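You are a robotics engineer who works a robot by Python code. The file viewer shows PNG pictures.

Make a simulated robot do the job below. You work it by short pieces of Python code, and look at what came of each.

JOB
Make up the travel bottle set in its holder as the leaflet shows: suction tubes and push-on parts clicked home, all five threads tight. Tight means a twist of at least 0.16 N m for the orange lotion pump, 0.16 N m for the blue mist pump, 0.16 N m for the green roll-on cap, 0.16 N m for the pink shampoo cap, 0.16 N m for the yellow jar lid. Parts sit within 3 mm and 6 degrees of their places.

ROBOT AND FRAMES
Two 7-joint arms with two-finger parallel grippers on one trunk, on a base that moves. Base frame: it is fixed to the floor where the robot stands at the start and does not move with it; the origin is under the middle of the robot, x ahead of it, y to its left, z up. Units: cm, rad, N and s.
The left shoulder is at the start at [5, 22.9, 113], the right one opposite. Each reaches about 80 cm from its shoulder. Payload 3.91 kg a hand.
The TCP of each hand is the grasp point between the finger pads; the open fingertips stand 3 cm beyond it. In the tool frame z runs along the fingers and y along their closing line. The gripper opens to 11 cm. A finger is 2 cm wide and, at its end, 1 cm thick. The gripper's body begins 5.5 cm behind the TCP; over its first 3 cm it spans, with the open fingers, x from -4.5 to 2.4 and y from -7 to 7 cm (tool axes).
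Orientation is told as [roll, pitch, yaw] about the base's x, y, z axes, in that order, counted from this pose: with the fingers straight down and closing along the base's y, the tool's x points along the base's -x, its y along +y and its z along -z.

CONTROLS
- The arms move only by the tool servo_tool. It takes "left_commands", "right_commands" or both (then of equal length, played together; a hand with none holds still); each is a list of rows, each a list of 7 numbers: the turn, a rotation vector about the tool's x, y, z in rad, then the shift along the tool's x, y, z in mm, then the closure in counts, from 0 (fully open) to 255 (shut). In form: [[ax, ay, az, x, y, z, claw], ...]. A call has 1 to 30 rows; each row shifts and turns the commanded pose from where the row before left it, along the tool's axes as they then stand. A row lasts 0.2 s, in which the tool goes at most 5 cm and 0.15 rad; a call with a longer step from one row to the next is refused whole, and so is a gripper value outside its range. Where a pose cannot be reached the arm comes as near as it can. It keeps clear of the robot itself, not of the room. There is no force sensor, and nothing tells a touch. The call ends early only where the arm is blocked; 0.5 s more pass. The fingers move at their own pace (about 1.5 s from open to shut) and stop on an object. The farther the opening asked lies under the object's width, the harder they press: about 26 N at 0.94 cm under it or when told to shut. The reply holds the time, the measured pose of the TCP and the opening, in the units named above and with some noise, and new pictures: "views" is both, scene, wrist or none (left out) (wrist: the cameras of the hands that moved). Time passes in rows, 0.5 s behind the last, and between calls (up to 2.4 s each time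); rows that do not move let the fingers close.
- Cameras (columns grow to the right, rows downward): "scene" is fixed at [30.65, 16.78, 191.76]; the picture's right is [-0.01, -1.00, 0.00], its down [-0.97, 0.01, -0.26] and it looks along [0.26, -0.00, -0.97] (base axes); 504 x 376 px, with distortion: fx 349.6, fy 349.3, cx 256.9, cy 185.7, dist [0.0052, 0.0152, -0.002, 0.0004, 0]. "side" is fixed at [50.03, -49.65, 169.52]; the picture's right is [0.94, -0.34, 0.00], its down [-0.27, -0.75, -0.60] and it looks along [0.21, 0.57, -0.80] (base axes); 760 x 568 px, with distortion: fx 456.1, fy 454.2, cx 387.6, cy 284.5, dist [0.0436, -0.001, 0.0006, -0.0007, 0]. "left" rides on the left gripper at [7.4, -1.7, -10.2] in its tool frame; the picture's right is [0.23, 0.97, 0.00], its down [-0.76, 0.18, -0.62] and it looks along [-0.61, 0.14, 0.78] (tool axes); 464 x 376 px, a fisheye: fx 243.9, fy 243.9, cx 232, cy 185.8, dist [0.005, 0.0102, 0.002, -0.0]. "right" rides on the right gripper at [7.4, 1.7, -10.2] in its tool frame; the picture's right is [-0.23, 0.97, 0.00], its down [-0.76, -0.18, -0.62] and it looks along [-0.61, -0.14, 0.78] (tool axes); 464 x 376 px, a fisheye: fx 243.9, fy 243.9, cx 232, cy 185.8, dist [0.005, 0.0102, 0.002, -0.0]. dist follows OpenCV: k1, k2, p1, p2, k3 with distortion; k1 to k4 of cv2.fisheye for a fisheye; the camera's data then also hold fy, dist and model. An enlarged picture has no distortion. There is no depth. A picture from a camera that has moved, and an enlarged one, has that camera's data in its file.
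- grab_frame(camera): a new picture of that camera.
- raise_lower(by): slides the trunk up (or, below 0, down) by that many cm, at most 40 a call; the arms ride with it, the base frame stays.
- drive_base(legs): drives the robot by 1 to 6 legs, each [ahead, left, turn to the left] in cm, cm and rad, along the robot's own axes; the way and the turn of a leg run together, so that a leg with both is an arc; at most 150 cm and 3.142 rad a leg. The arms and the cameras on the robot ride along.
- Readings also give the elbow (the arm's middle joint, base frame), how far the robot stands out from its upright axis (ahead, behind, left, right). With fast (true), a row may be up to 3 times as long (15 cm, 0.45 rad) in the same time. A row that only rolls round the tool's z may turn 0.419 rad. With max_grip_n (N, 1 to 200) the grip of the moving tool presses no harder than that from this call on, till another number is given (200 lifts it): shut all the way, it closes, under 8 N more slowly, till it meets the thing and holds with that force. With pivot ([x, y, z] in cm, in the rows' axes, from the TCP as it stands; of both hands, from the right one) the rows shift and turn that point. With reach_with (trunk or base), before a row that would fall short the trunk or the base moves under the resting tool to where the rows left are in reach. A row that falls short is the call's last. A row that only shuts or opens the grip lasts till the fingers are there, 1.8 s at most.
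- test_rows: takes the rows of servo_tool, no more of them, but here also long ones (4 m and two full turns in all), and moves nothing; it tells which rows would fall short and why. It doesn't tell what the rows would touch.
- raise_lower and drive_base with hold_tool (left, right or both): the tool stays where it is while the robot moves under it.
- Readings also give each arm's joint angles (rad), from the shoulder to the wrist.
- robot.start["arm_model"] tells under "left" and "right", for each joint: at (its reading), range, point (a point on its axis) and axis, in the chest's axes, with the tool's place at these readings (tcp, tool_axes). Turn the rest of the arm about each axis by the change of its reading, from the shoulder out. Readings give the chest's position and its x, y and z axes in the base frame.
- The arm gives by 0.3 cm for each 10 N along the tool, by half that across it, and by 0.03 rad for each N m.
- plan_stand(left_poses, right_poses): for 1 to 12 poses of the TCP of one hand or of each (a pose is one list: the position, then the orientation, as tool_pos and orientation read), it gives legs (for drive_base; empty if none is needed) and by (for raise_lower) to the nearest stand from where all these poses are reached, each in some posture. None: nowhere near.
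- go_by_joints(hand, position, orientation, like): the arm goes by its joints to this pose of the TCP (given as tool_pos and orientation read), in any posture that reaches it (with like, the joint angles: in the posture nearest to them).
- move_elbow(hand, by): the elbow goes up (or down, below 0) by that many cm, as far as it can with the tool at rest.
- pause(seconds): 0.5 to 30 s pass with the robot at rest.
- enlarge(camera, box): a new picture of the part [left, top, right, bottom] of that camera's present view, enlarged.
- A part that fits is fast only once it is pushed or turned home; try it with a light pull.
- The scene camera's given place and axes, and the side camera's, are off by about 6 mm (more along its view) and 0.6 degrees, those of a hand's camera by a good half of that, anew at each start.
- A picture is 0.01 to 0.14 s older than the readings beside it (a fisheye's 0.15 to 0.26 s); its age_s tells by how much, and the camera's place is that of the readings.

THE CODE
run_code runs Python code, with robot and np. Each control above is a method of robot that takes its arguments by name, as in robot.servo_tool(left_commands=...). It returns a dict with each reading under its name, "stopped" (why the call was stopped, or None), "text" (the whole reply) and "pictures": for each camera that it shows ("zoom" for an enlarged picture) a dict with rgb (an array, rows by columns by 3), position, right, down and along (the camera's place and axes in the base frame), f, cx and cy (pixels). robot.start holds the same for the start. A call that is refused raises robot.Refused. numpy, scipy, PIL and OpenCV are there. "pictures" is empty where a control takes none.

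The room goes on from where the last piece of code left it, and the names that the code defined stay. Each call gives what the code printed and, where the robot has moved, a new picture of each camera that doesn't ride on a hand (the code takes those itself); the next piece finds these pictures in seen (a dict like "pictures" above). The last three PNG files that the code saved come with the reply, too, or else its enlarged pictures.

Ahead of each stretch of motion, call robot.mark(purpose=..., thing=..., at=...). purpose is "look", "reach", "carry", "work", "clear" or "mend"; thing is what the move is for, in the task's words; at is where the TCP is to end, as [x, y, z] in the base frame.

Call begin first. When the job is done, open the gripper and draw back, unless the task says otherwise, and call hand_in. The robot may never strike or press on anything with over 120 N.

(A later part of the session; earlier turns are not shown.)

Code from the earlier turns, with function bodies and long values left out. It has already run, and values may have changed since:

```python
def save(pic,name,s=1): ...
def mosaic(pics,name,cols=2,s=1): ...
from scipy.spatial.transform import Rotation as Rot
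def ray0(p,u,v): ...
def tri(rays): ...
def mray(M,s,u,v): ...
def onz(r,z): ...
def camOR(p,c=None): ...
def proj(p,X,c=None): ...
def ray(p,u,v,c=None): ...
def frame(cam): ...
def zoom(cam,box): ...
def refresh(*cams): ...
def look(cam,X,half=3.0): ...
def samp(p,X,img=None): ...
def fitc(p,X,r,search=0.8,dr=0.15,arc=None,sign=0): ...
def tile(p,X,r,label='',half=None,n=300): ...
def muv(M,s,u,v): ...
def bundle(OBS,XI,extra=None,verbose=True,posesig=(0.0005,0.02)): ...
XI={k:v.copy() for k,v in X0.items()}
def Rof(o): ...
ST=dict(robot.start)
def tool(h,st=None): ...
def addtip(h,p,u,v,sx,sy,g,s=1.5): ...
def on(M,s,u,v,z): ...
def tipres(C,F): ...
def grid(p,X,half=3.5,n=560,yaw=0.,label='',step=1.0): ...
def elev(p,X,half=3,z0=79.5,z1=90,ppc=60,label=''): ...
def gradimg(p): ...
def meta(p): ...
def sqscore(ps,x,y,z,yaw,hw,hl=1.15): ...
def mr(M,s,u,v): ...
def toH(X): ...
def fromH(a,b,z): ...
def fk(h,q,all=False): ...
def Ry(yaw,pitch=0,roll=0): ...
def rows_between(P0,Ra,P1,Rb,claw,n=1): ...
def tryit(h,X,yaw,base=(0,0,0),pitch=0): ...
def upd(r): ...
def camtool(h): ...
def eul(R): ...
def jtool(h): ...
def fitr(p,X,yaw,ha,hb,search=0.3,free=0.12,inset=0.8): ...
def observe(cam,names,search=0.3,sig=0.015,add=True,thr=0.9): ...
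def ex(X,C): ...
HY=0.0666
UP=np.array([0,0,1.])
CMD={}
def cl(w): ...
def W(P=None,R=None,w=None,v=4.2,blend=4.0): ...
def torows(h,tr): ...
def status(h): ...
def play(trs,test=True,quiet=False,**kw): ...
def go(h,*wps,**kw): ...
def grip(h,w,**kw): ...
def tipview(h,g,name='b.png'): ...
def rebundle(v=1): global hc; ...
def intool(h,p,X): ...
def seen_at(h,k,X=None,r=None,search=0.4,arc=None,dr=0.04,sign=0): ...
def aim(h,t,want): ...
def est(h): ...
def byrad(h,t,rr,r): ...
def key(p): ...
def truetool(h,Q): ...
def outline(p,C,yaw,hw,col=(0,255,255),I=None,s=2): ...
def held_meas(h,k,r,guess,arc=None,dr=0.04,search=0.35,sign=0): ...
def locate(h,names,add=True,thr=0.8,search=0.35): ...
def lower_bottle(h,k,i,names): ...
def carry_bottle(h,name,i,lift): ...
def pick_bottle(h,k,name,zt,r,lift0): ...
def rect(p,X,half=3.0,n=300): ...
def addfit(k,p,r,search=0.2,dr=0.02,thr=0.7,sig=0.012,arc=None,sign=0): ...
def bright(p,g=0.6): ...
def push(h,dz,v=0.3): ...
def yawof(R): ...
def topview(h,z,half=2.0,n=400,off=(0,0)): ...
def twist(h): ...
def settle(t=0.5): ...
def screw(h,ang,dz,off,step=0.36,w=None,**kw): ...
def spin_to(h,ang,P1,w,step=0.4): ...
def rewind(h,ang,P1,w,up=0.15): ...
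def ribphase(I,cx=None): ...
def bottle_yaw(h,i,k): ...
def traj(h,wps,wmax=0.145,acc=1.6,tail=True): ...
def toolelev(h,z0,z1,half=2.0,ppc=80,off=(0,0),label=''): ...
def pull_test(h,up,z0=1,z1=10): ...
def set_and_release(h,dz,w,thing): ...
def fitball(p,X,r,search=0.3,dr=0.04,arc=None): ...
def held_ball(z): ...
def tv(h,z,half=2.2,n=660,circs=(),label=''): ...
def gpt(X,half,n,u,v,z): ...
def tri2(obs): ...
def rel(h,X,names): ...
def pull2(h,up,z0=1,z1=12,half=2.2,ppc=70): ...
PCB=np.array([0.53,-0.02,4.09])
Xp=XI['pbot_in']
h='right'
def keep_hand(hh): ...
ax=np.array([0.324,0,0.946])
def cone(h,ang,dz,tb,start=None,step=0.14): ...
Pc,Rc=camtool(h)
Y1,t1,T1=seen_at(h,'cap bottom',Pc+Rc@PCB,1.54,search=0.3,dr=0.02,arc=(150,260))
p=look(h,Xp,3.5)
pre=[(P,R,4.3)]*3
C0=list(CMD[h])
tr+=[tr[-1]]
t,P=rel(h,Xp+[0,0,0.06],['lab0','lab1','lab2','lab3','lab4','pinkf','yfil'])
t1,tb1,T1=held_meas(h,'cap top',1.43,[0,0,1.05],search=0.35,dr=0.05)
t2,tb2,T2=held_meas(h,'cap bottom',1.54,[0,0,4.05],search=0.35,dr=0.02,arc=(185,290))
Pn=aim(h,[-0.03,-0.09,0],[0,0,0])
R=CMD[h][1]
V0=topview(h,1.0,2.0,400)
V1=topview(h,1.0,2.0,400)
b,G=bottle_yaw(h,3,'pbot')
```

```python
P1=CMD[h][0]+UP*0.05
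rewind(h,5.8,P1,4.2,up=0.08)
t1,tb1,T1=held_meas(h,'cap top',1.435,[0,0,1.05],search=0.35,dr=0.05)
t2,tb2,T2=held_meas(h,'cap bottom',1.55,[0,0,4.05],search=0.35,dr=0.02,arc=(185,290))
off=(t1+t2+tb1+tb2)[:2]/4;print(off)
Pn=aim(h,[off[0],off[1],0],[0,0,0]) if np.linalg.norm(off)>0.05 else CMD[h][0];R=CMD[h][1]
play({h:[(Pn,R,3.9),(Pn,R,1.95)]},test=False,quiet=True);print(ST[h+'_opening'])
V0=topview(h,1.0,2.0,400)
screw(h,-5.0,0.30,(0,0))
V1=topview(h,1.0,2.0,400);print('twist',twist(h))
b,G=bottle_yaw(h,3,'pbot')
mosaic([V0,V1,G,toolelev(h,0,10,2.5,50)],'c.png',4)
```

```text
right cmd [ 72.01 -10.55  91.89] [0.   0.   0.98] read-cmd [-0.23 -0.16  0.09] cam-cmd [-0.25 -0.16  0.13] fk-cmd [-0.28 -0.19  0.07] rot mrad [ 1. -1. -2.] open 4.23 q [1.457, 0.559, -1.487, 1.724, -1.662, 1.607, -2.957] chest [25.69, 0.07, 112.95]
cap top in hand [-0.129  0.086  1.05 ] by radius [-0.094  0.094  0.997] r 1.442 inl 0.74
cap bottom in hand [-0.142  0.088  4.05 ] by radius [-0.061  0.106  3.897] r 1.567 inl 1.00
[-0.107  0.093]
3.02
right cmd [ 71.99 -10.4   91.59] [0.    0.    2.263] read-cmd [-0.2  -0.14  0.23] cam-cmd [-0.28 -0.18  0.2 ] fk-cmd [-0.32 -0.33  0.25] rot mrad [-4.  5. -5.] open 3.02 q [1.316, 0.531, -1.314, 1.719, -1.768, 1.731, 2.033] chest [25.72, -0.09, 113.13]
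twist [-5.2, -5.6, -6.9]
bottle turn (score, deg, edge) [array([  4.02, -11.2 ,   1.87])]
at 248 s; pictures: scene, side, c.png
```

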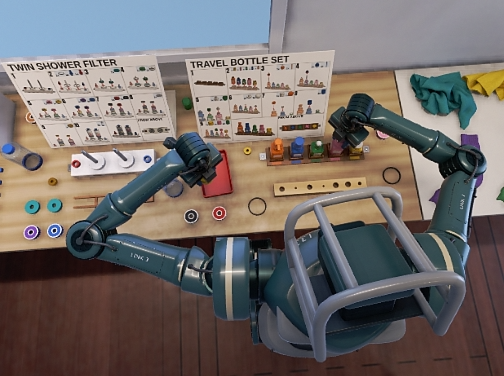

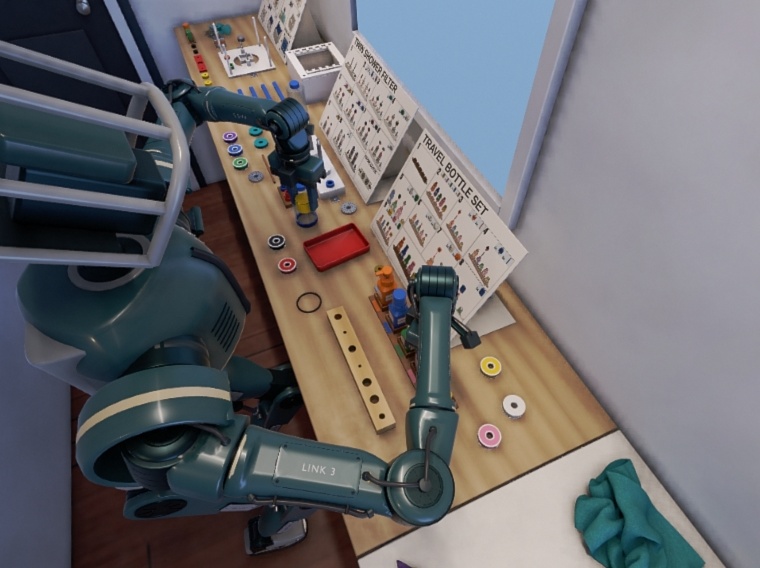

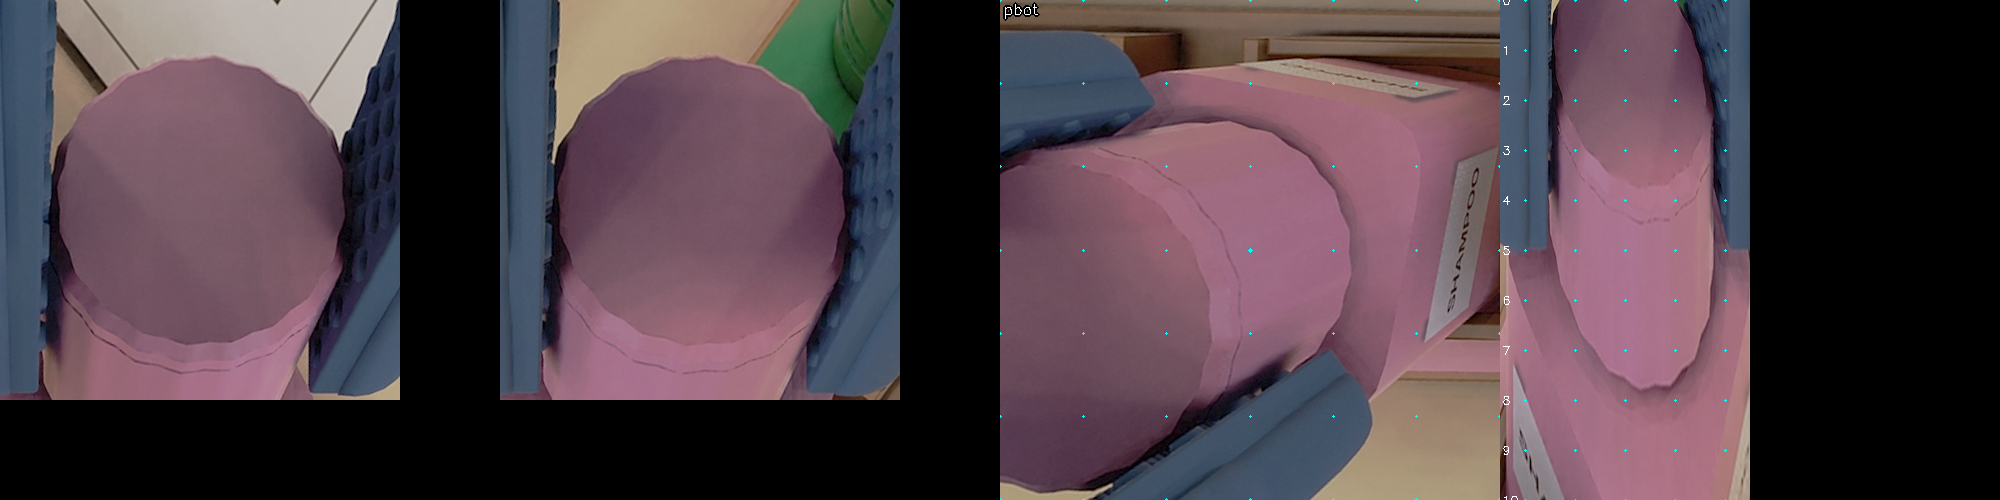

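```python
def ribphase(h,z,r0,r1,nr=None,off=(0,0)):
    "angle of the ribs of the held cap, from its outline"
    P,R=camtool(h);X=P+R@np.array([off[0],off[1],z]);p=look(h,X,r1+0.5);G=gradimg(p)
    A=np.radians(np.arange(140,221,0.5));rr=np.arange(r0,r1,0.005);d=np.cos(A)[:,None]*R[:,0]+np.sin(A)[:,None]*R[:,1]
    Q=X+d[None]*rr[:,None,None];g=np.linalg.norm(samp(p,Q+d*.015,G)-samp(p,Q-d*.015,G),axis=-1);e=rr[g.argmax(0)]
    return A,e
screw(h,-0.85,0.04,(0,0),step=0.25)
V2=topview(h,1.0,2.0,400);print('twist',twist(h))
b,G=bottle_yaw(h,3,'pbot')
mosaic([V1,V2,G,toolelev(h,0,10,2.5,50)],'a.png',4)
```

```text
right cmd [ 71.99 -10.4   91.55] [0.    0.    1.413] read-cmd [-0.22 -0.25  0.28] cam-cmd [-0.28 -0.17  0.25] fk-cmd [-0.26 -0.26  0.23] rot mrad [-2.  5. -0.] open 3.01 q [1.272, 0.518, -1.258, 1.716, -1.805, 1.768, 2.866] chest [25.71, -0.08, 113.13]
twist [-0.2, -0.1, 0.2]
bottle turn (score, deg, edge) [array([  3.75, -10.4 ,   1.85])]
at 250 s; pictures: scene, side, a.png
```

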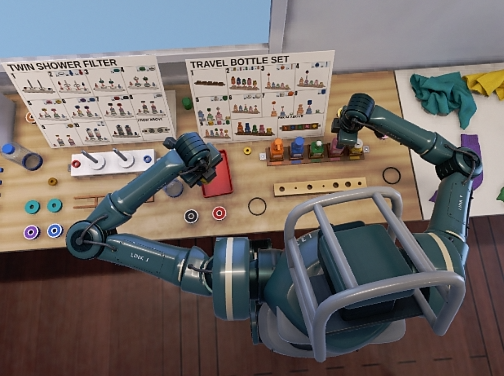

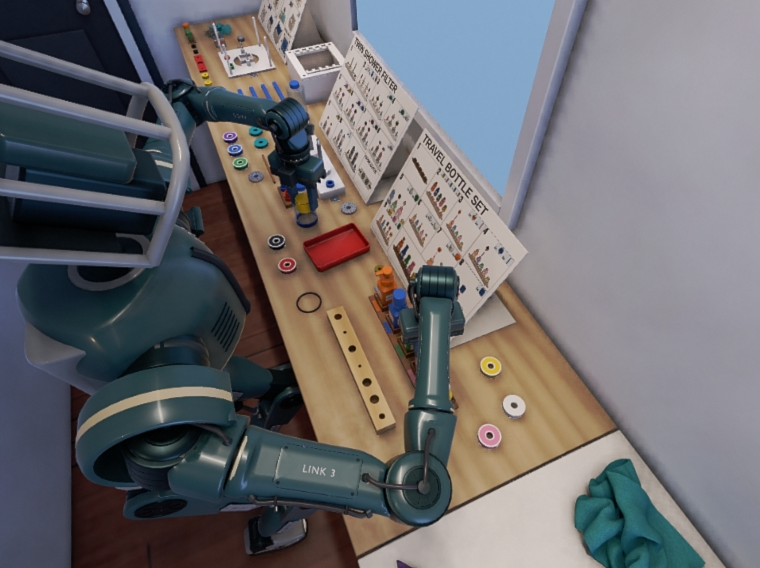

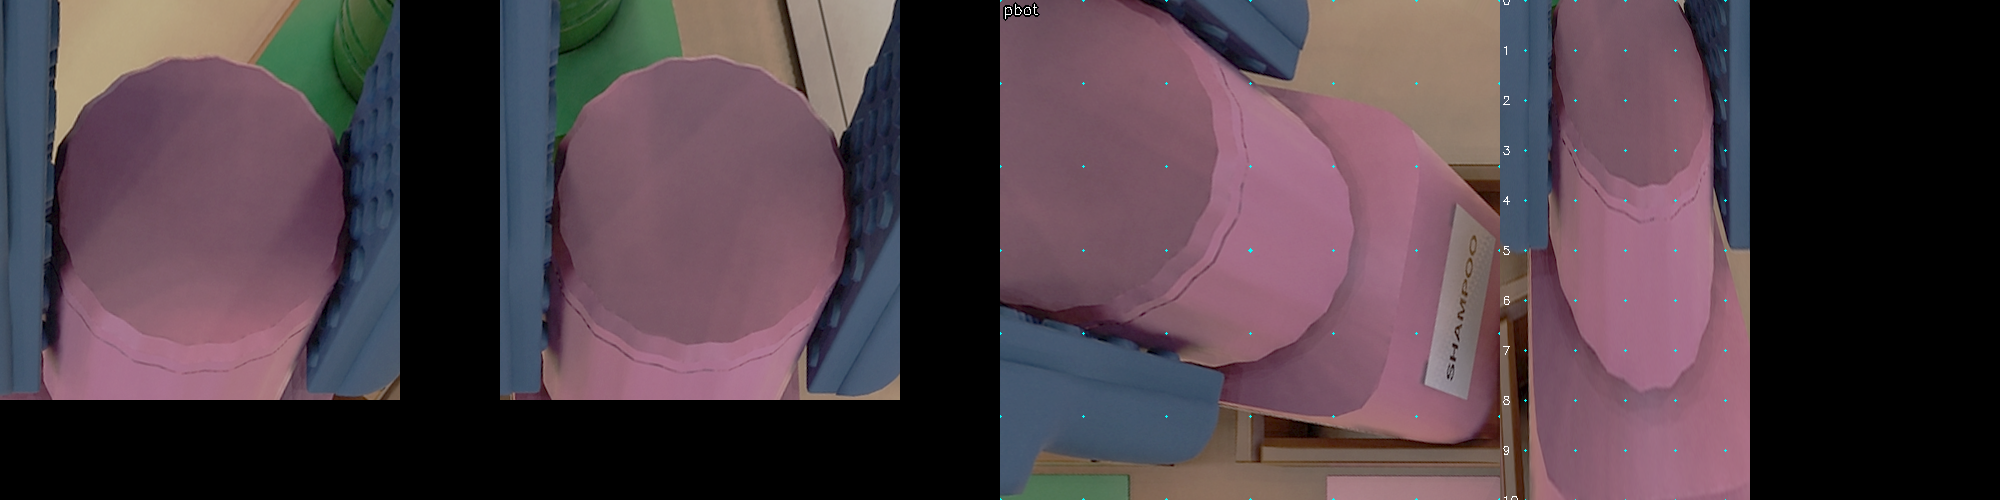

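```python
P1=CMD[h][0]+UP*0.08
rewind(h,4.2,P1,4.2,up=0.1)
t1,tb1,T1=held_meas(h,'cap top',1.435,[0,0,1.08],search=0.35,dr=0.05)
off=(t1+tb1)[:2]/2;print(off)
Pn=aim(h,[off[0],off[1],0],[0,0,0]) if np.linalg.norm(off)>0.07 else CMD[h][0];R=CMD[h][1]
play({h:[(Pn,R,3.9),(Pn,R,1.95)]},test=False,quiet=True);print(ST[h+'_opening'])
V0=topview(h,1.05,2.0,400);print('twist',twist(h))
screw(h,-1.3,0.10,(0,0),step=0.26)
V1=topview(h,1.05,2.0,400);print('twist',twist(h))
b,G=bottle_yaw(h,3,'pbot')
mosaic([V0,V1,G,toolelev(h,0,10,2.5,50)],'b.png',4)
```

```text
right cmd [ 71.99 -10.4   91.63] [ 0.    0.   -0.67] read-cmd [-0.18 -0.27  0.23] cam-cmd [-0.19 -0.19  0.28] fk-cmd [-0.28 -0.3   0.21] rot mrad [ 1.  0. -3.] open 4.21 q [1.417, 0.552, -1.445, 1.723, -1.693, 1.632, -1.307] chest [25.71, -0.08, 113.13]
cap top in hand [-0.135 -0.207  1.08 ] by radius [-0.134 -0.206  1.077] r 1.435 inl 0.69
[-0.134 -0.207]
3.04
twist [-3.0, -3.6, -2.7]
right cmd [ 71.97 -10.65  91.53] [ 0.    0.   -1.97] read-cmd [-0.3  -0.1   0.36] cam-cmd [-0.23 -0.06  0.23] fk-cmd [-0.27 -0.24  0.24] rot mrad [2. 0. 7.] open 3.04 q [1.395, 0.557, -1.412, 1.731, -1.707, 1.656, -0.019] chest [25.81, -0.04, 112.89]
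twist [7.0, 9.3, 6.5]
bottle turn (score, deg, edge) [array([  4.73, -12.  ,   2.2 ]), array([  5.5 , -11.8 ,   1.81])]
at 256 s; pictures: scene, side, b.png
```

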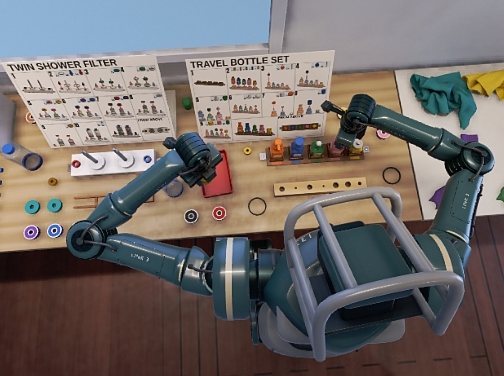

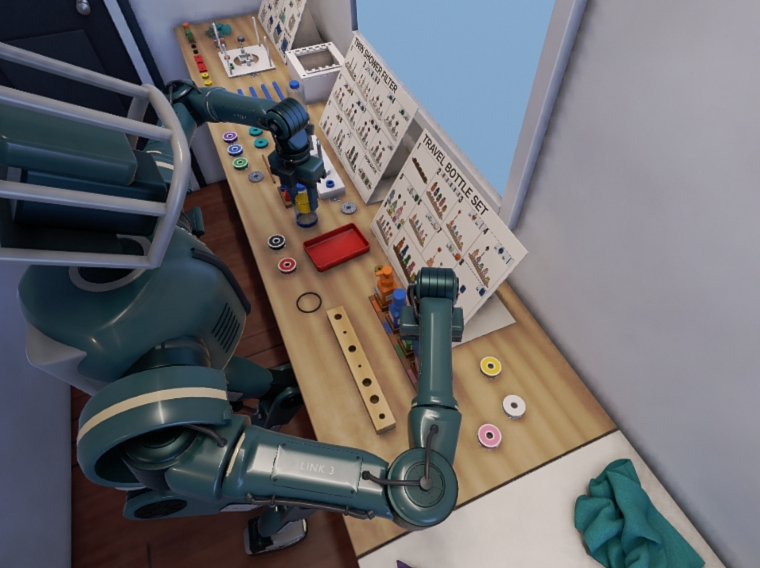

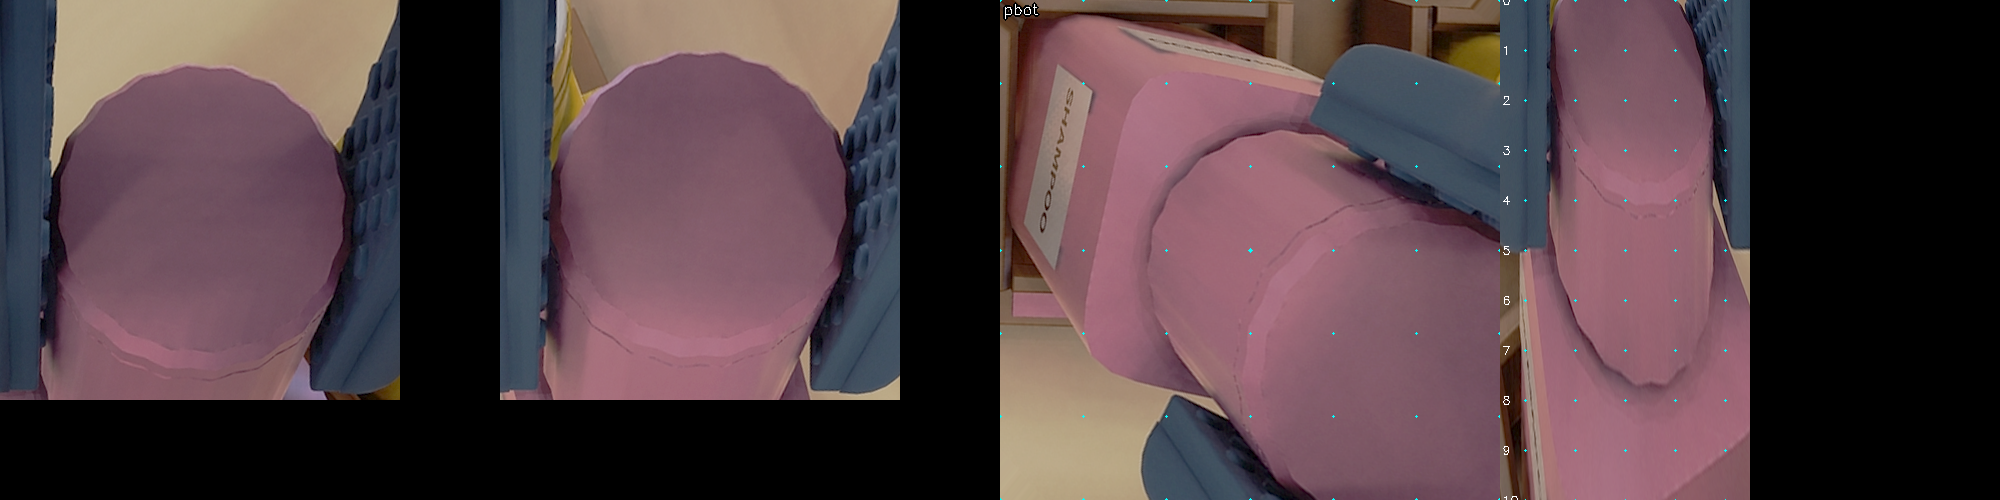

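```python
def worldtop(h,z,half=2.0,n=420):
    P,R=camtool(h);X=P+R@np.array([0,0,z]);return bright(grid(look(h,X,half+0.5),X,half,n,0,'world',9))
V1=topview(h,1.05,2.0,420);W1=worldtop(h,1.05)
screw(h,-0.16,0.0,(0,0),step=0.1)
V2=topview(h,1.05,2.0,420);W2=worldtop(h,1.05);print('twist',twist(h))
mosaic([V1,V2,W1,W2],'c.png',4,1.2)
```

```text
right cmd [ 71.97 -10.65  91.53] [ 0.    0.   -2.13] read-cmd [-0.3  -0.08  0.36] cam-cmd [-0.3  -0.09  0.09] fk-cmd [-0.28 -0.19  0.24] rot mrad [ 2. -2. 10.] open 2.98 q [1.389, 0.555, -1.405, 1.731, -1.712, 1.66, 0.138] chest [25.79, -0.05, 112.9]
twist [10.0, 12.1, 10.0]
at 257 s; pictures: scene, side
```

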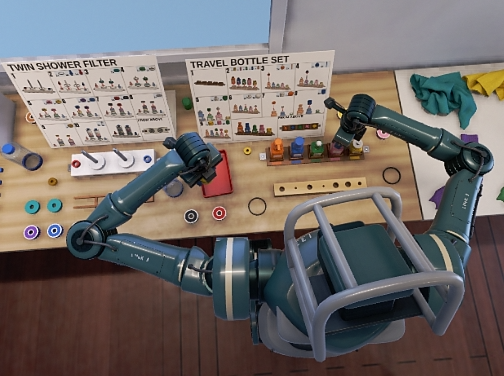

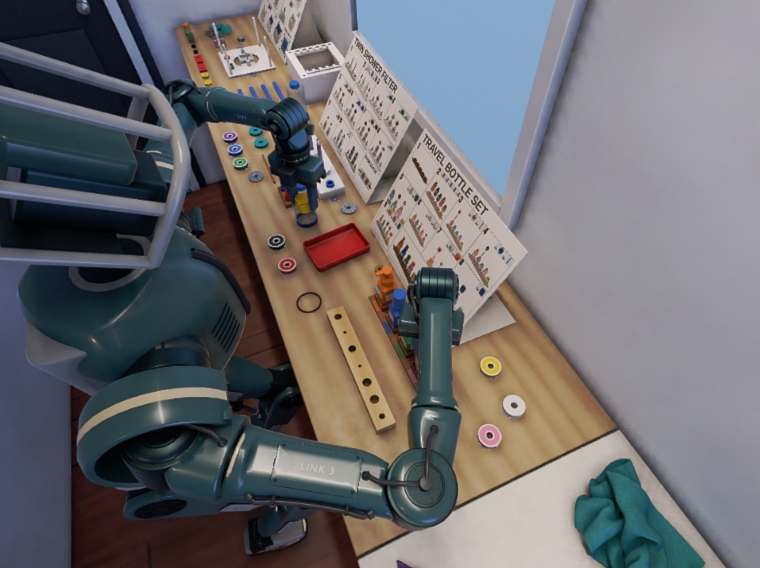

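```python
mosaic([V1,V2,W1,W2],'a.png',2,1.4)
```

```text
at 257 s; pictures: a.png
```

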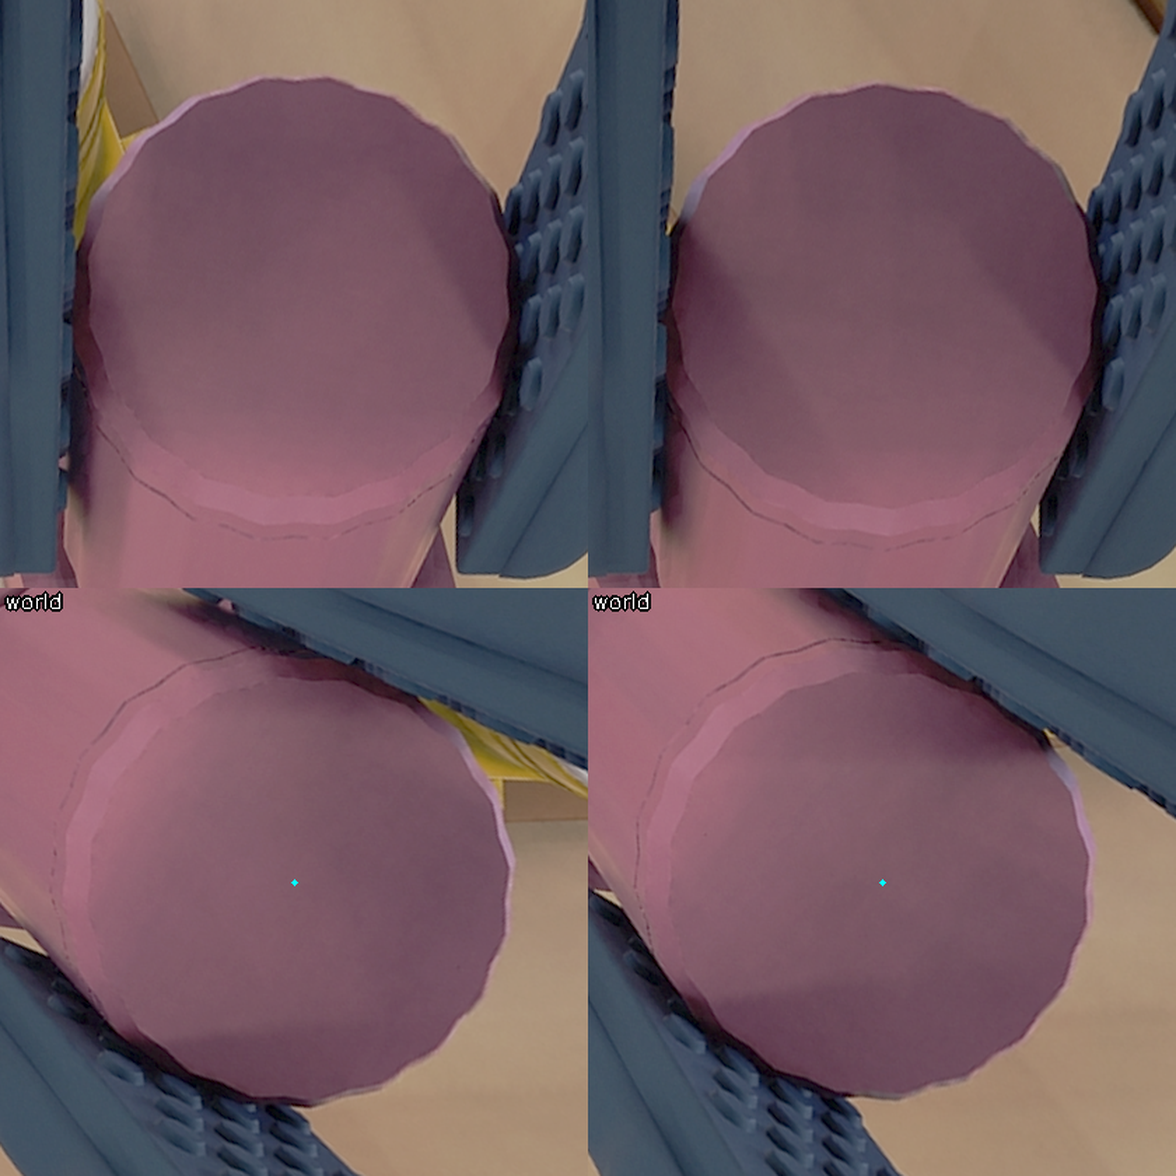

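```python
screw(h,0.21,-0.2,(0,0),step=0.11)
b,G=bottle_yaw(h,3,'pbot')
t,P=rel(h,Xp+[0,0,0.06],['lab0','lab1','lab2','lab3','lab4','pinkf','yfil'])
print('tool in holder',toH(P),'socket',toH(XI['soc3']))
mosaic([G,bright(grid(look(h,XI['soc3'],4),XI['soc3'],3.5,500,HY,'rim'))],'b.png',2)
```

```text
right cmd [ 71.97 -10.65  91.73] [ 0.    0.   -1.92] read-cmd [-0.35  0.05  0.26] cam-cmd [-0.34 -0.05  0.15] fk-cmd [-0.25 -0.08  0.22] rot mrad [ 3. -3. -4.] open 2.97 q [1.398, 0.553, -1.41, 1.73, -1.705, 1.658, -0.054] chest [25.81, -0.05, 112.89]
bottle turn (score, deg, edge) [array([6.42, 0.8 , 2.09]), array([5.84, 0.8 , 1.82])]
located by ['yfil'] res [0.1] true-cmd [-0.284 -0.043  0.169] est-cmd [-0.3   -0.042  0.215] rot [ 3.3  0.3 -5.6]
target in tool [ 0.043 -0.06   2.919]
tool in holder [-0.026 -6.612 91.899] socket [-0.001 -6.589 82.192]
at 258 s; pictures: scene, side, b.png
```

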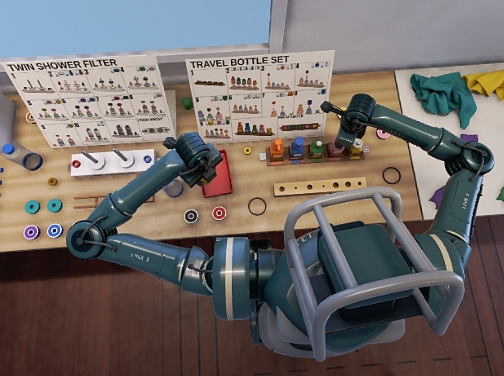

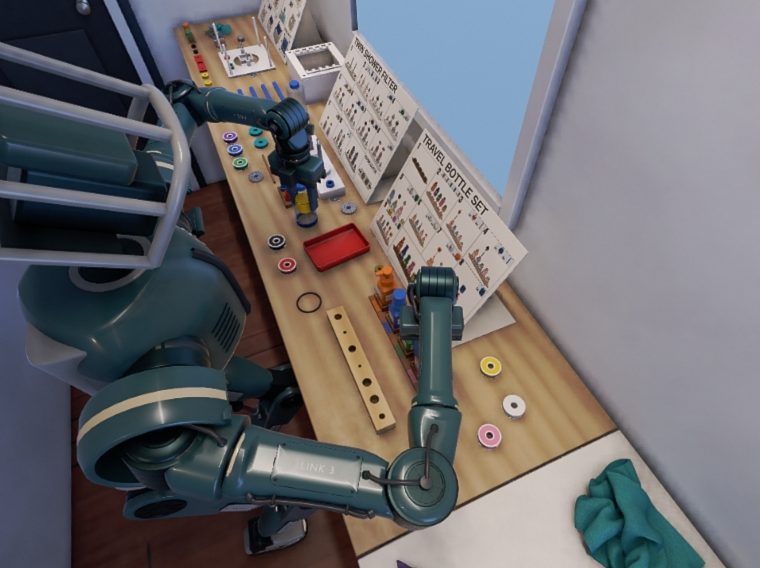

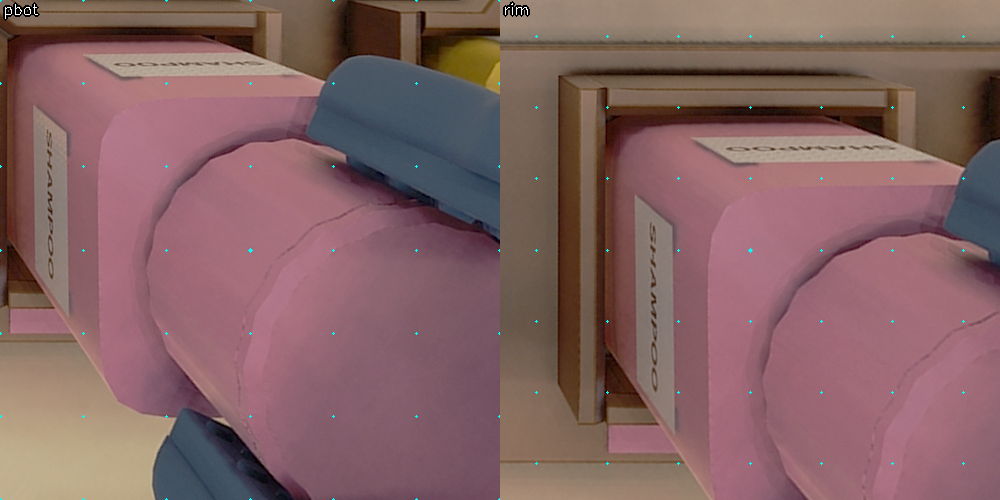

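```python
set_and_release('right',0.12,4.3,'pink shampoo cap')
Xj=np.array([72.24,-17.29,85.57])
robot.mark(purpose='carry',thing='yellow jar lid',at=[72.24,-17.29,88.7])
Pr=CMD['right'][0]
tr=traj('right',[W(Pr+UP*4.5,blend=3),W([69,-25,99],Ry(-1.5),blend=8),W([60,-50,100],Ry(-0.8),5.0)])
Rj=Ry(4.8);hov=np.array([Xj[0],Xj[1],91.1])-Rj@np.array([-0.07,0.01,0])-[0.08,0.1,0]
tl=[tuple(CMD['left'])]*3+traj('left',[W([64,5,100],Ry(4.35),blend=8),W([hov[0],hov[1],98.5],Ry(4.75),blend=4),W(hov,Rj,v=2.2)])
n=max(len(tr),len(tl));print([round(float(np.linalg.norm(tr[min(i,len(tr)-1)][0]-tl[min(i,len(tl)-1)][0])),0) for i in range(n)])
play({'right':tr,'left':tl})
h='left';keep_hand('left');keep_hand('right')
LM2=['lab0','lab1','lab2','lab3','lab4','pinkf','yfil']
t,P=rel(h,Xj,LM2)
ps_=look('side',Xj+[0,0,1],4)
mosaic([toolelev(h,1,13,2.8,45),tv(h,t[2],2.6,540,[(-0.07,0.01,1.7)]),bright(elev(ps_,Xj,3.5,81,92,50))],'c.png',3)
```

```text
opening 4.26
[44.0, 43.0, 45.0, 48.0, 49.0, 49.0, 48.0, 48.0, 47.0, 47.0, 47.0, 46.0, 45.0, 42.0, 39.0, 36.0, 35.0, 35.0, 36.0, 36.0, 36.0]
right cmd [ 60. -50. 100.] [ 0.   0.  -0.8] read-cmd [-0.28 -0.16  0.19] cam-cmd [-0.25 -0.22  0.14] fk-cmd [-0.34 -0.14  0.22] rot mrad [-2. -2. -4.] open 4.96 q [1.389, 1.656, -1.206, 1.84, -1.51, 1.742, -2.143] chest [25.74, 0.08, 113.09]
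left cmd [ 72.14 -17.32  91.1 ] [ 0.     0.    -1.483] read-cmd [0.14 0.01 0.12] cam-cmd [-0.04 -0.02  0.06] fk-cmd [-0.02  0.17  0.03] rot mrad [-2. -3.  4.] open 3.98 q [1.511, -0.377, -1.593, 0.803, -1.613, 1.529, 2.84] chest [25.74, 0.08, 113.09]
located by ['lab3', 'lab4', 'pinkf', 'yfil'] res [1.5 1.2 1.8 0.8] true-cmd [ 0.013  0.16  -0.003] est-cmd [0.012 0.08  0.06 ] rot [ 2.4 -5.5 -4. ]
target in tool [-0.146  0.041  5.527]
at 264 s; pictures: scene, side, c.png
```

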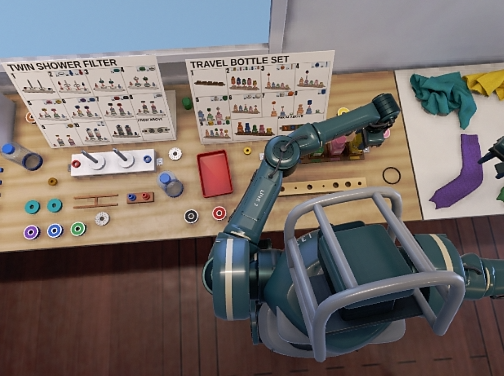

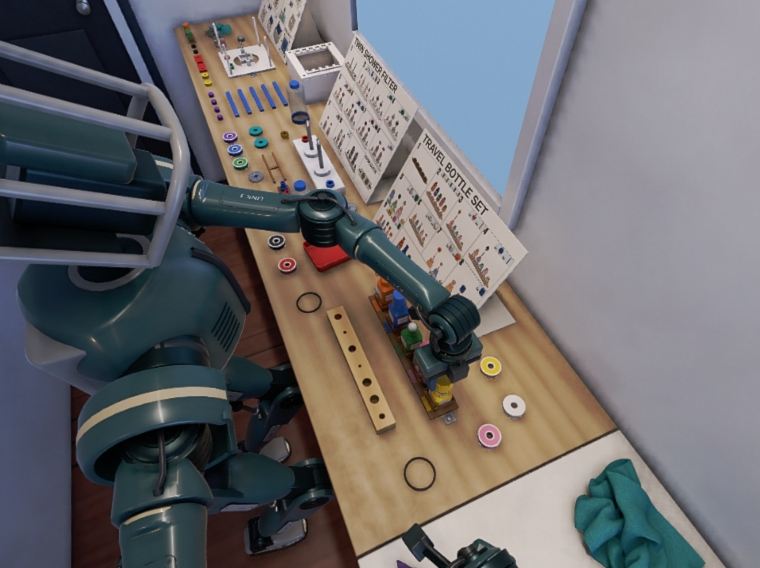

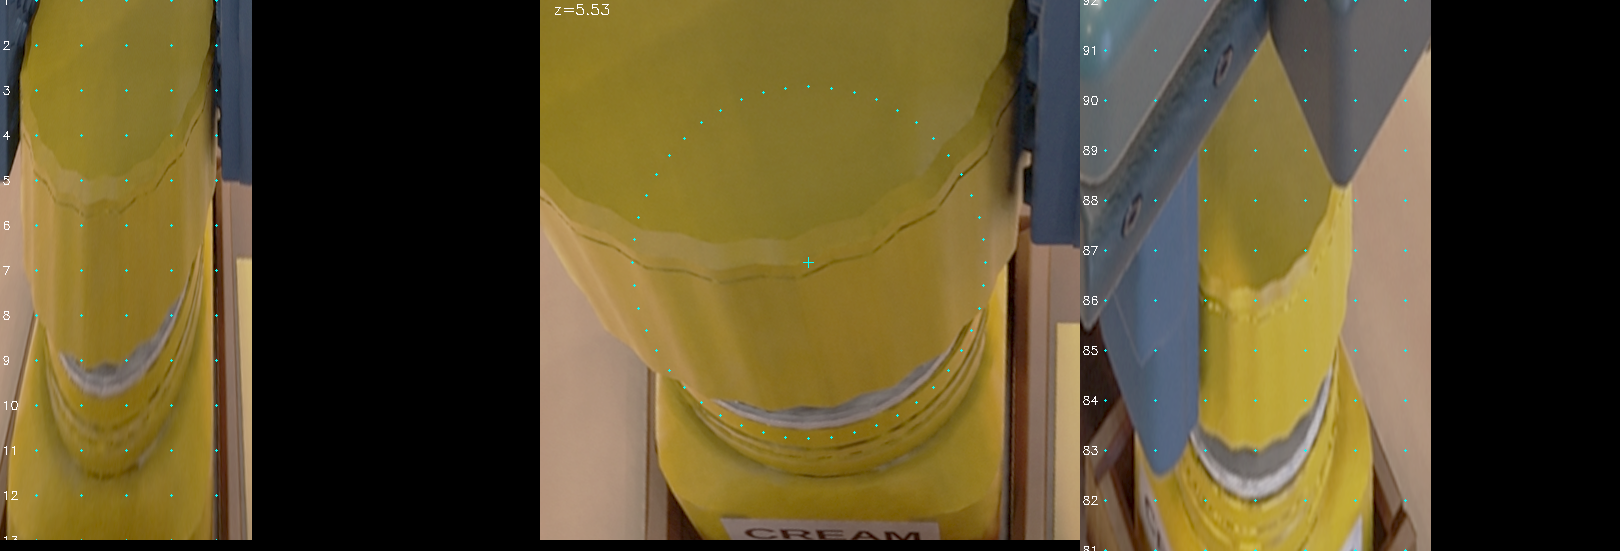

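```python
Pn=aim(h,[-0.125,0.03,5.53],[-0.07,0.01,4.25])
go(h,W(Pn,v=0.55))
t,P=rel(h,Xj,LM2)
ps_=look('side',Xj+[0,0,1],4)
t2,tb2,T2=held_meas(h,'lid bottom',2.04,[-0.07,0,3.79],arc=(50,140),search=0.2,dr=0.02)
mosaic([tv(h,t[2]+1.35,2.6,540,[(-0.07,0.01,1.7)]),bright(elev(ps_,Xj,3.5,81,90,60))],'a.png',2)
```

```text
left cmd [ 72.17 -17.37  89.82] [ 0.     0.    -1.483] read-cmd [0.09 0.07 0.1 ] cam-cmd [-0.03  0.03 -0.13] fk-cmd [-0.01  0.21  0.05] rot mrad [-2. -3.  4.] open 3.98 q [1.489, -0.382, -1.609, 0.791, -1.623, 1.51, 2.836] chest [25.74, 0.08, 113.09]
located by ['lab3', 'lab4', 'pinkf', 'yfil'] res [0.2 0.5 0.9 0.5] true-cmd [0.016 0.194 0.018] est-cmd [0.01  0.132 0.016] rot [-0.7 -4.   3.3]
target in tool [-0.11   0.028  4.268]
lid bottom in hand [ 0.096 -0.042  3.79 ] by radius [-0.174  0.023  4.317] r 1.963 inl 0.58
at 265 s; pictures: scene, side, a.png
```

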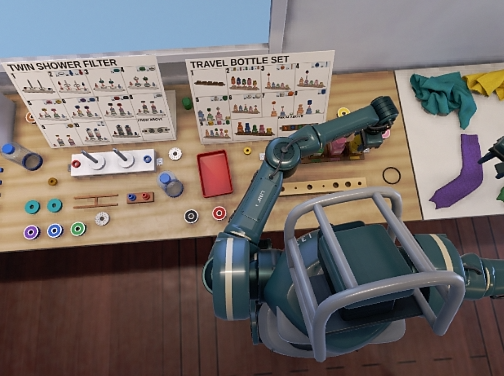

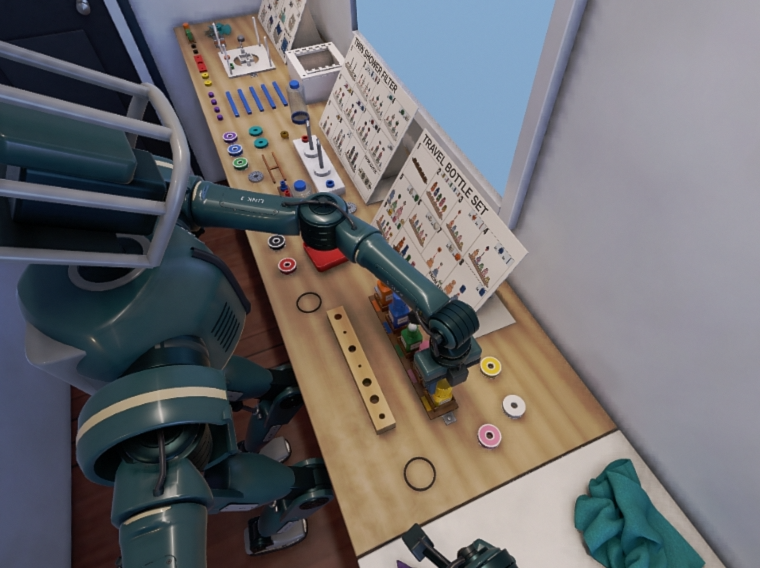

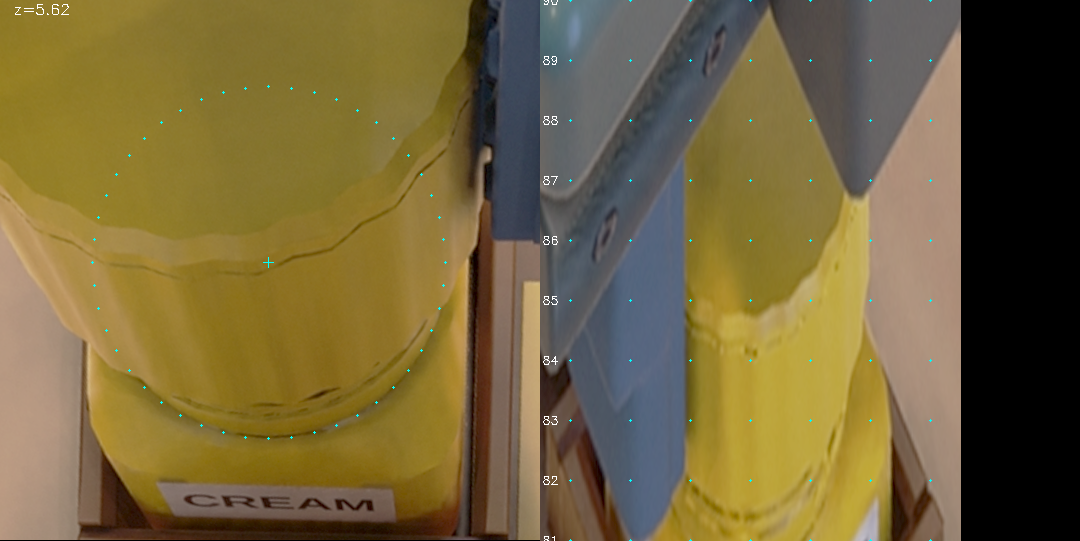

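```python
robot.mark(purpose='work',thing='yellow jar lid',at=list(CMD[h][0]-UP*1.6))
go(h,W(CMD[h][0]-UP*1.27+[0.0,-0.02,0],v=0.35))
t,P=rel(h,Xj,LM2);print('over neck by',3.79-t[2])
V0=topview(h,1.08,2.5,400)
mosaic([V0,tv(h,t[2]+1.35,2.6,540,[(-0.07,0.01,1.7)]),bright(elev(look('side',Xj,4),Xj,3.5,80,89,60))],'b.png',3)
```

```text
left cmd [ 72.17 -17.39  88.55] [ 0.     0.    -1.483] read-cmd [0.09 0.12 0.16] cam-cmd [0.09 0.14 0.26] fk-cmd [0.01 0.2  0.21] rot mrad [-2. -3.  4.] open 3.98 q [1.468, -0.387, -1.621, 0.777, -1.632, 1.492, 2.829] chest [25.71, 0.09, 113.1]
located by ['lab3', 'yfil'] res [0.2 0.3] true-cmd [0.02  0.203 0.141] est-cmd [0.049 0.168 0.211] rot [ 1.4 -3.4  2.8]
target in tool [-0.107  0.031  3.121]
over neck by 0.6689098650832719
at 266 s; pictures: scene, side, b.png
```

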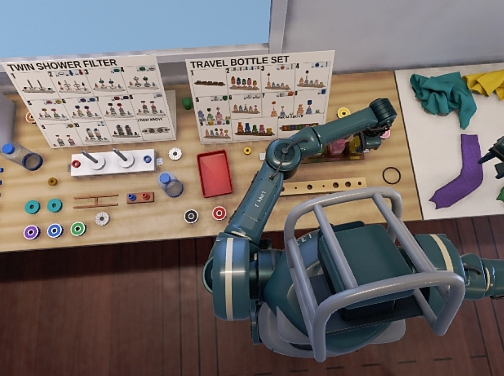

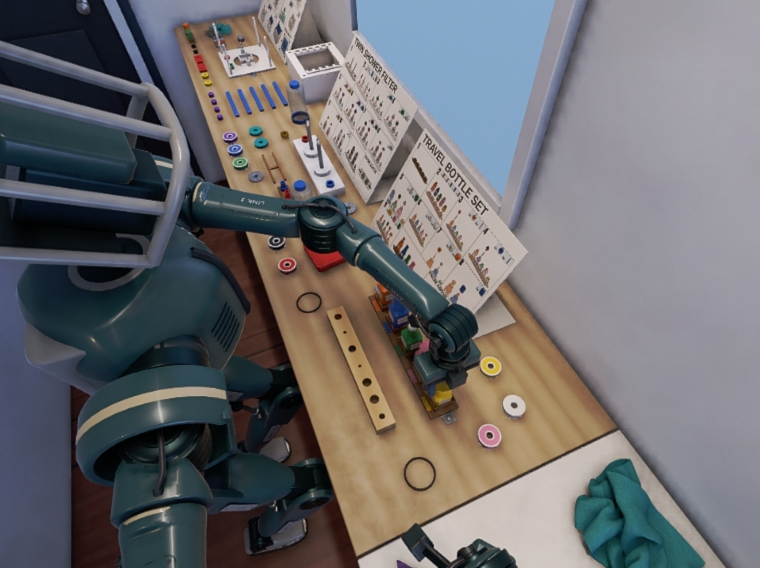

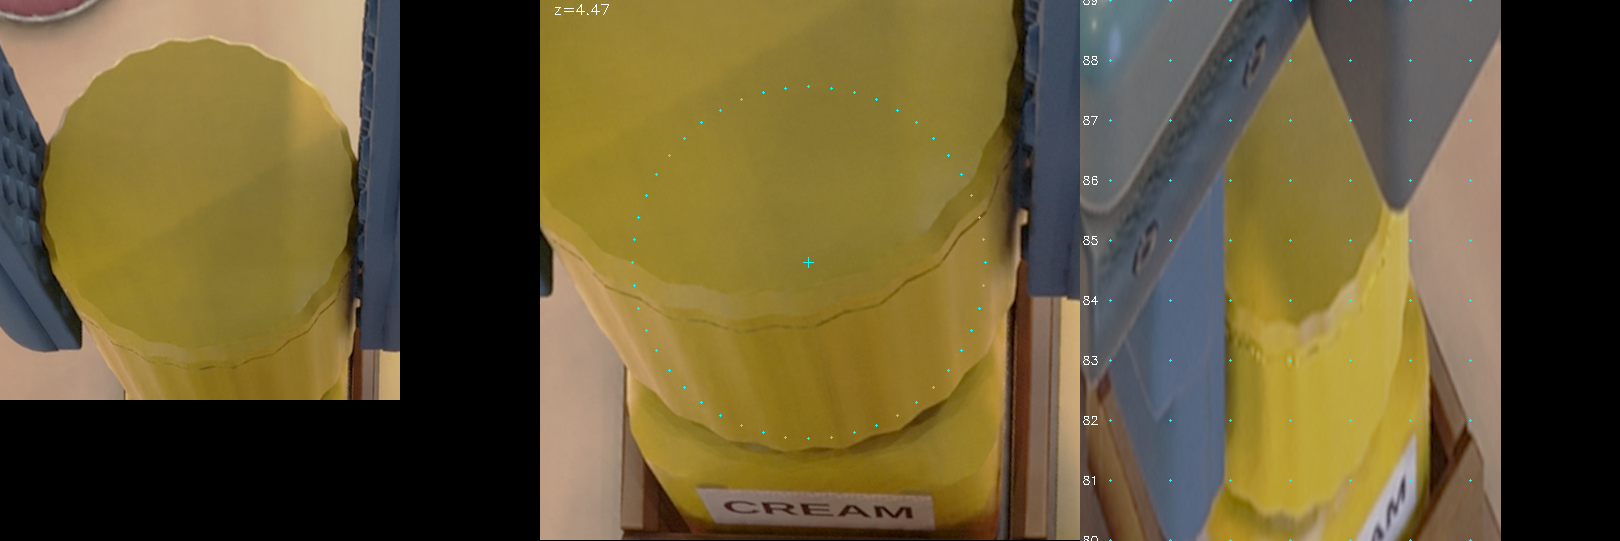

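```python
screw(h,-5.75,0.28,(-0.07,0.01))
V1=topview(h,1.08,2.5,400);print('twist',twist(h))
b,G=bottle_yaw(h,4,'ybot');keep_hand('left')
mosaic([V0,V1,G,bright(elev(look('side',Xj,4),Xj,3.5,80,89,55))],'c.png',4,0.95)
```

```text
left cmd [ 72.14 -17.41  88.27] [ 0.    0.   -0.95] read-cmd [0.07 0.22 0.13] cam-cmd [-0.02  0.19  0.08] fk-cmd [0.06 0.15 0.23] rot mrad [-2. -1.  0.] open 3.98 q [1.487, -0.394, -1.674, 0.766, -1.574, 1.466, -2.929] chest [25.73, 0.05, 113.15]
twist [0.0, 2.4, 1.5]
bottle turn (score, deg, edge) [array([ 7.85, -5.  ,  2.14]), array([ 7.74, -5.4 ,  1.97])]
at 270 s; pictures: scene, side, c.png
```

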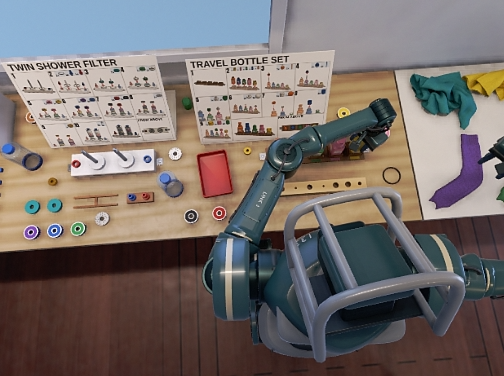

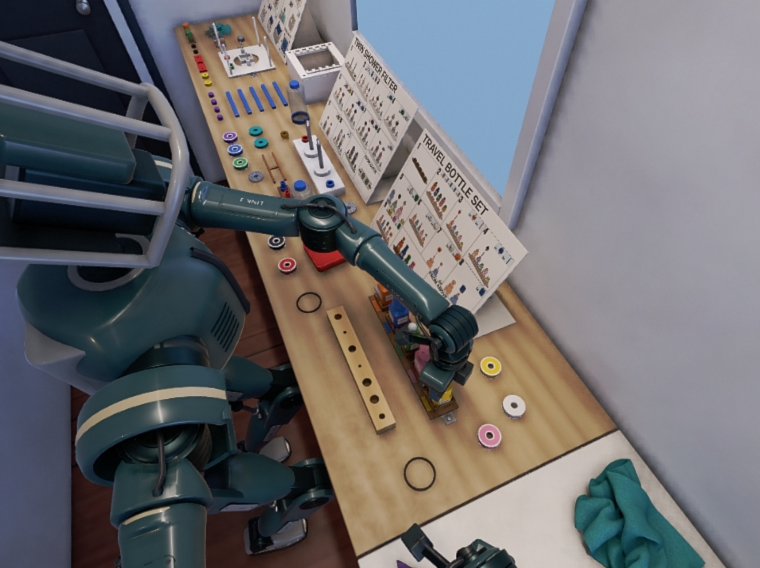

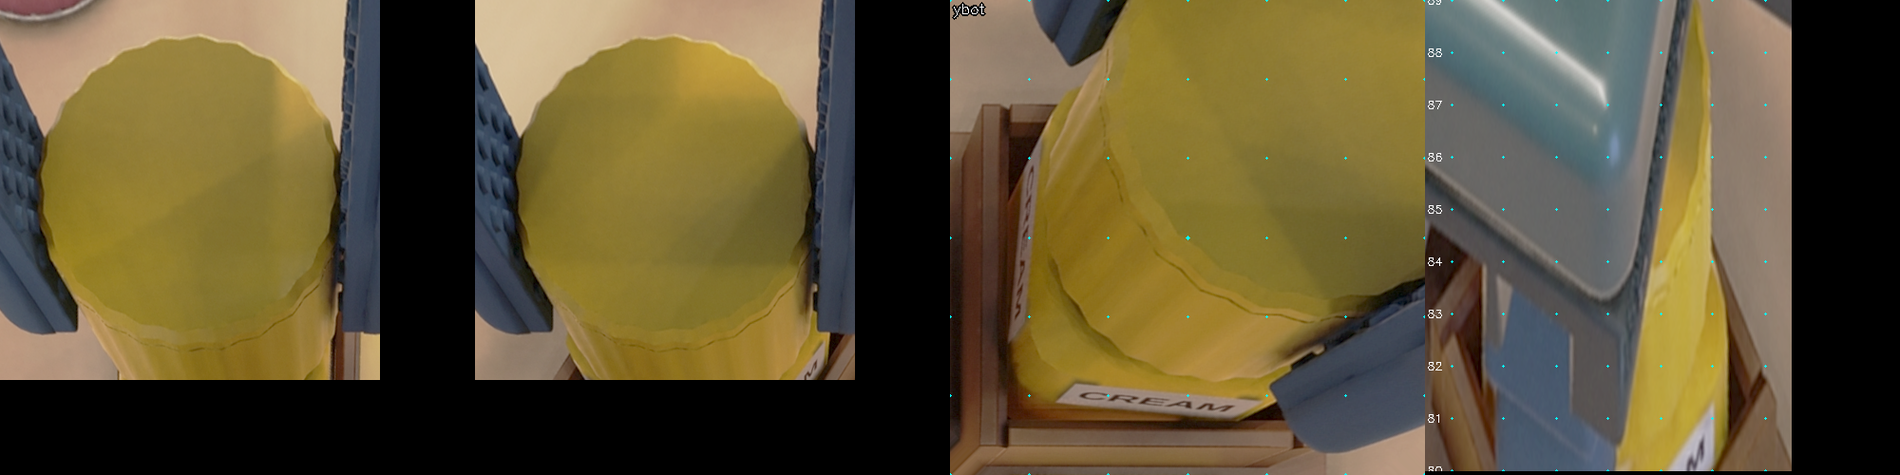

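```python
P1=CMD[h][0]+CMD[h][1]@np.array([-0.07,0.01,0])+UP*0.06
rewind(h,5.8,P1,5.2,up=0.1)
t1,tb1,T1=held_meas(h,'lid top',1.93,[0,0,1.1],search=0.35,dr=0.05)
off=(t1+tb1)[:2]/2;print(off)
Pn=aim(h,[off[0],off[1],0],[0,0,0]) if np.linalg.norm(off)>0.07 else CMD[h][0];R=CMD[h][1]
play({h:[(Pn,R,4.9),(Pn,R,2.95)]},test=False,quiet=True);print(ST[h+'_opening'])
V0=topview(h,1.1,2.5,400);print('twist',twist(h))
screw(h,-5.8,0.33,(0,0))
V1=topview(h,1.1,2.5,400);print('twist',twist(h))
b,G=bottle_yaw(h,4,'ybot')
mosaic([V0,V1,G],'a.png',3,1.2)
```

```text
left cmd [ 72.18 -17.46  88.33] [ 0.     0.    -1.433] read-cmd [ 0.11  0.21 -0.1 ] cam-cmd [ 0.11  0.16 -0.27] fk-cmd [ 0.03  0.09 -0.17] rot mrad [1. 0. 6.] open 5.19 q [1.452, -0.398, -1.616, 0.757, -1.648, 1.492, 2.871] chest [25.79, 0.05, 113.06]
lid top in hand [-0.227  0.023  1.099] by radius [-0.081 -0.012  0.881] r 1.970 inl 0.73
[-0.154  0.006]
4.03
twist [3.2, 4.4, 5.1]
left cmd [ 72.21 -17.61  88.  ] [ 0.    0.   -0.95] read-cmd [ 0.08  0.27 -0.13] cam-cmd [ 0.07  0.1  -0.15] fk-cmd [ 0.02  0.25 -0.1 ] rot mrad [ 2.  5. -3.] open 4.01 q [1.475, -0.408, -1.676, 0.737, -1.576, 1.466, -2.948] chest [25.77, 0.07, 113.06]
twist [-3.0, -2.1, -3.0]
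bottle turn (score, deg, edge) [array([  7.91, -10.6 ,   1.91]), array([ 10.02, -10.2 ,   2.17])]
at 280 s; pictures: scene, side, a.png
```

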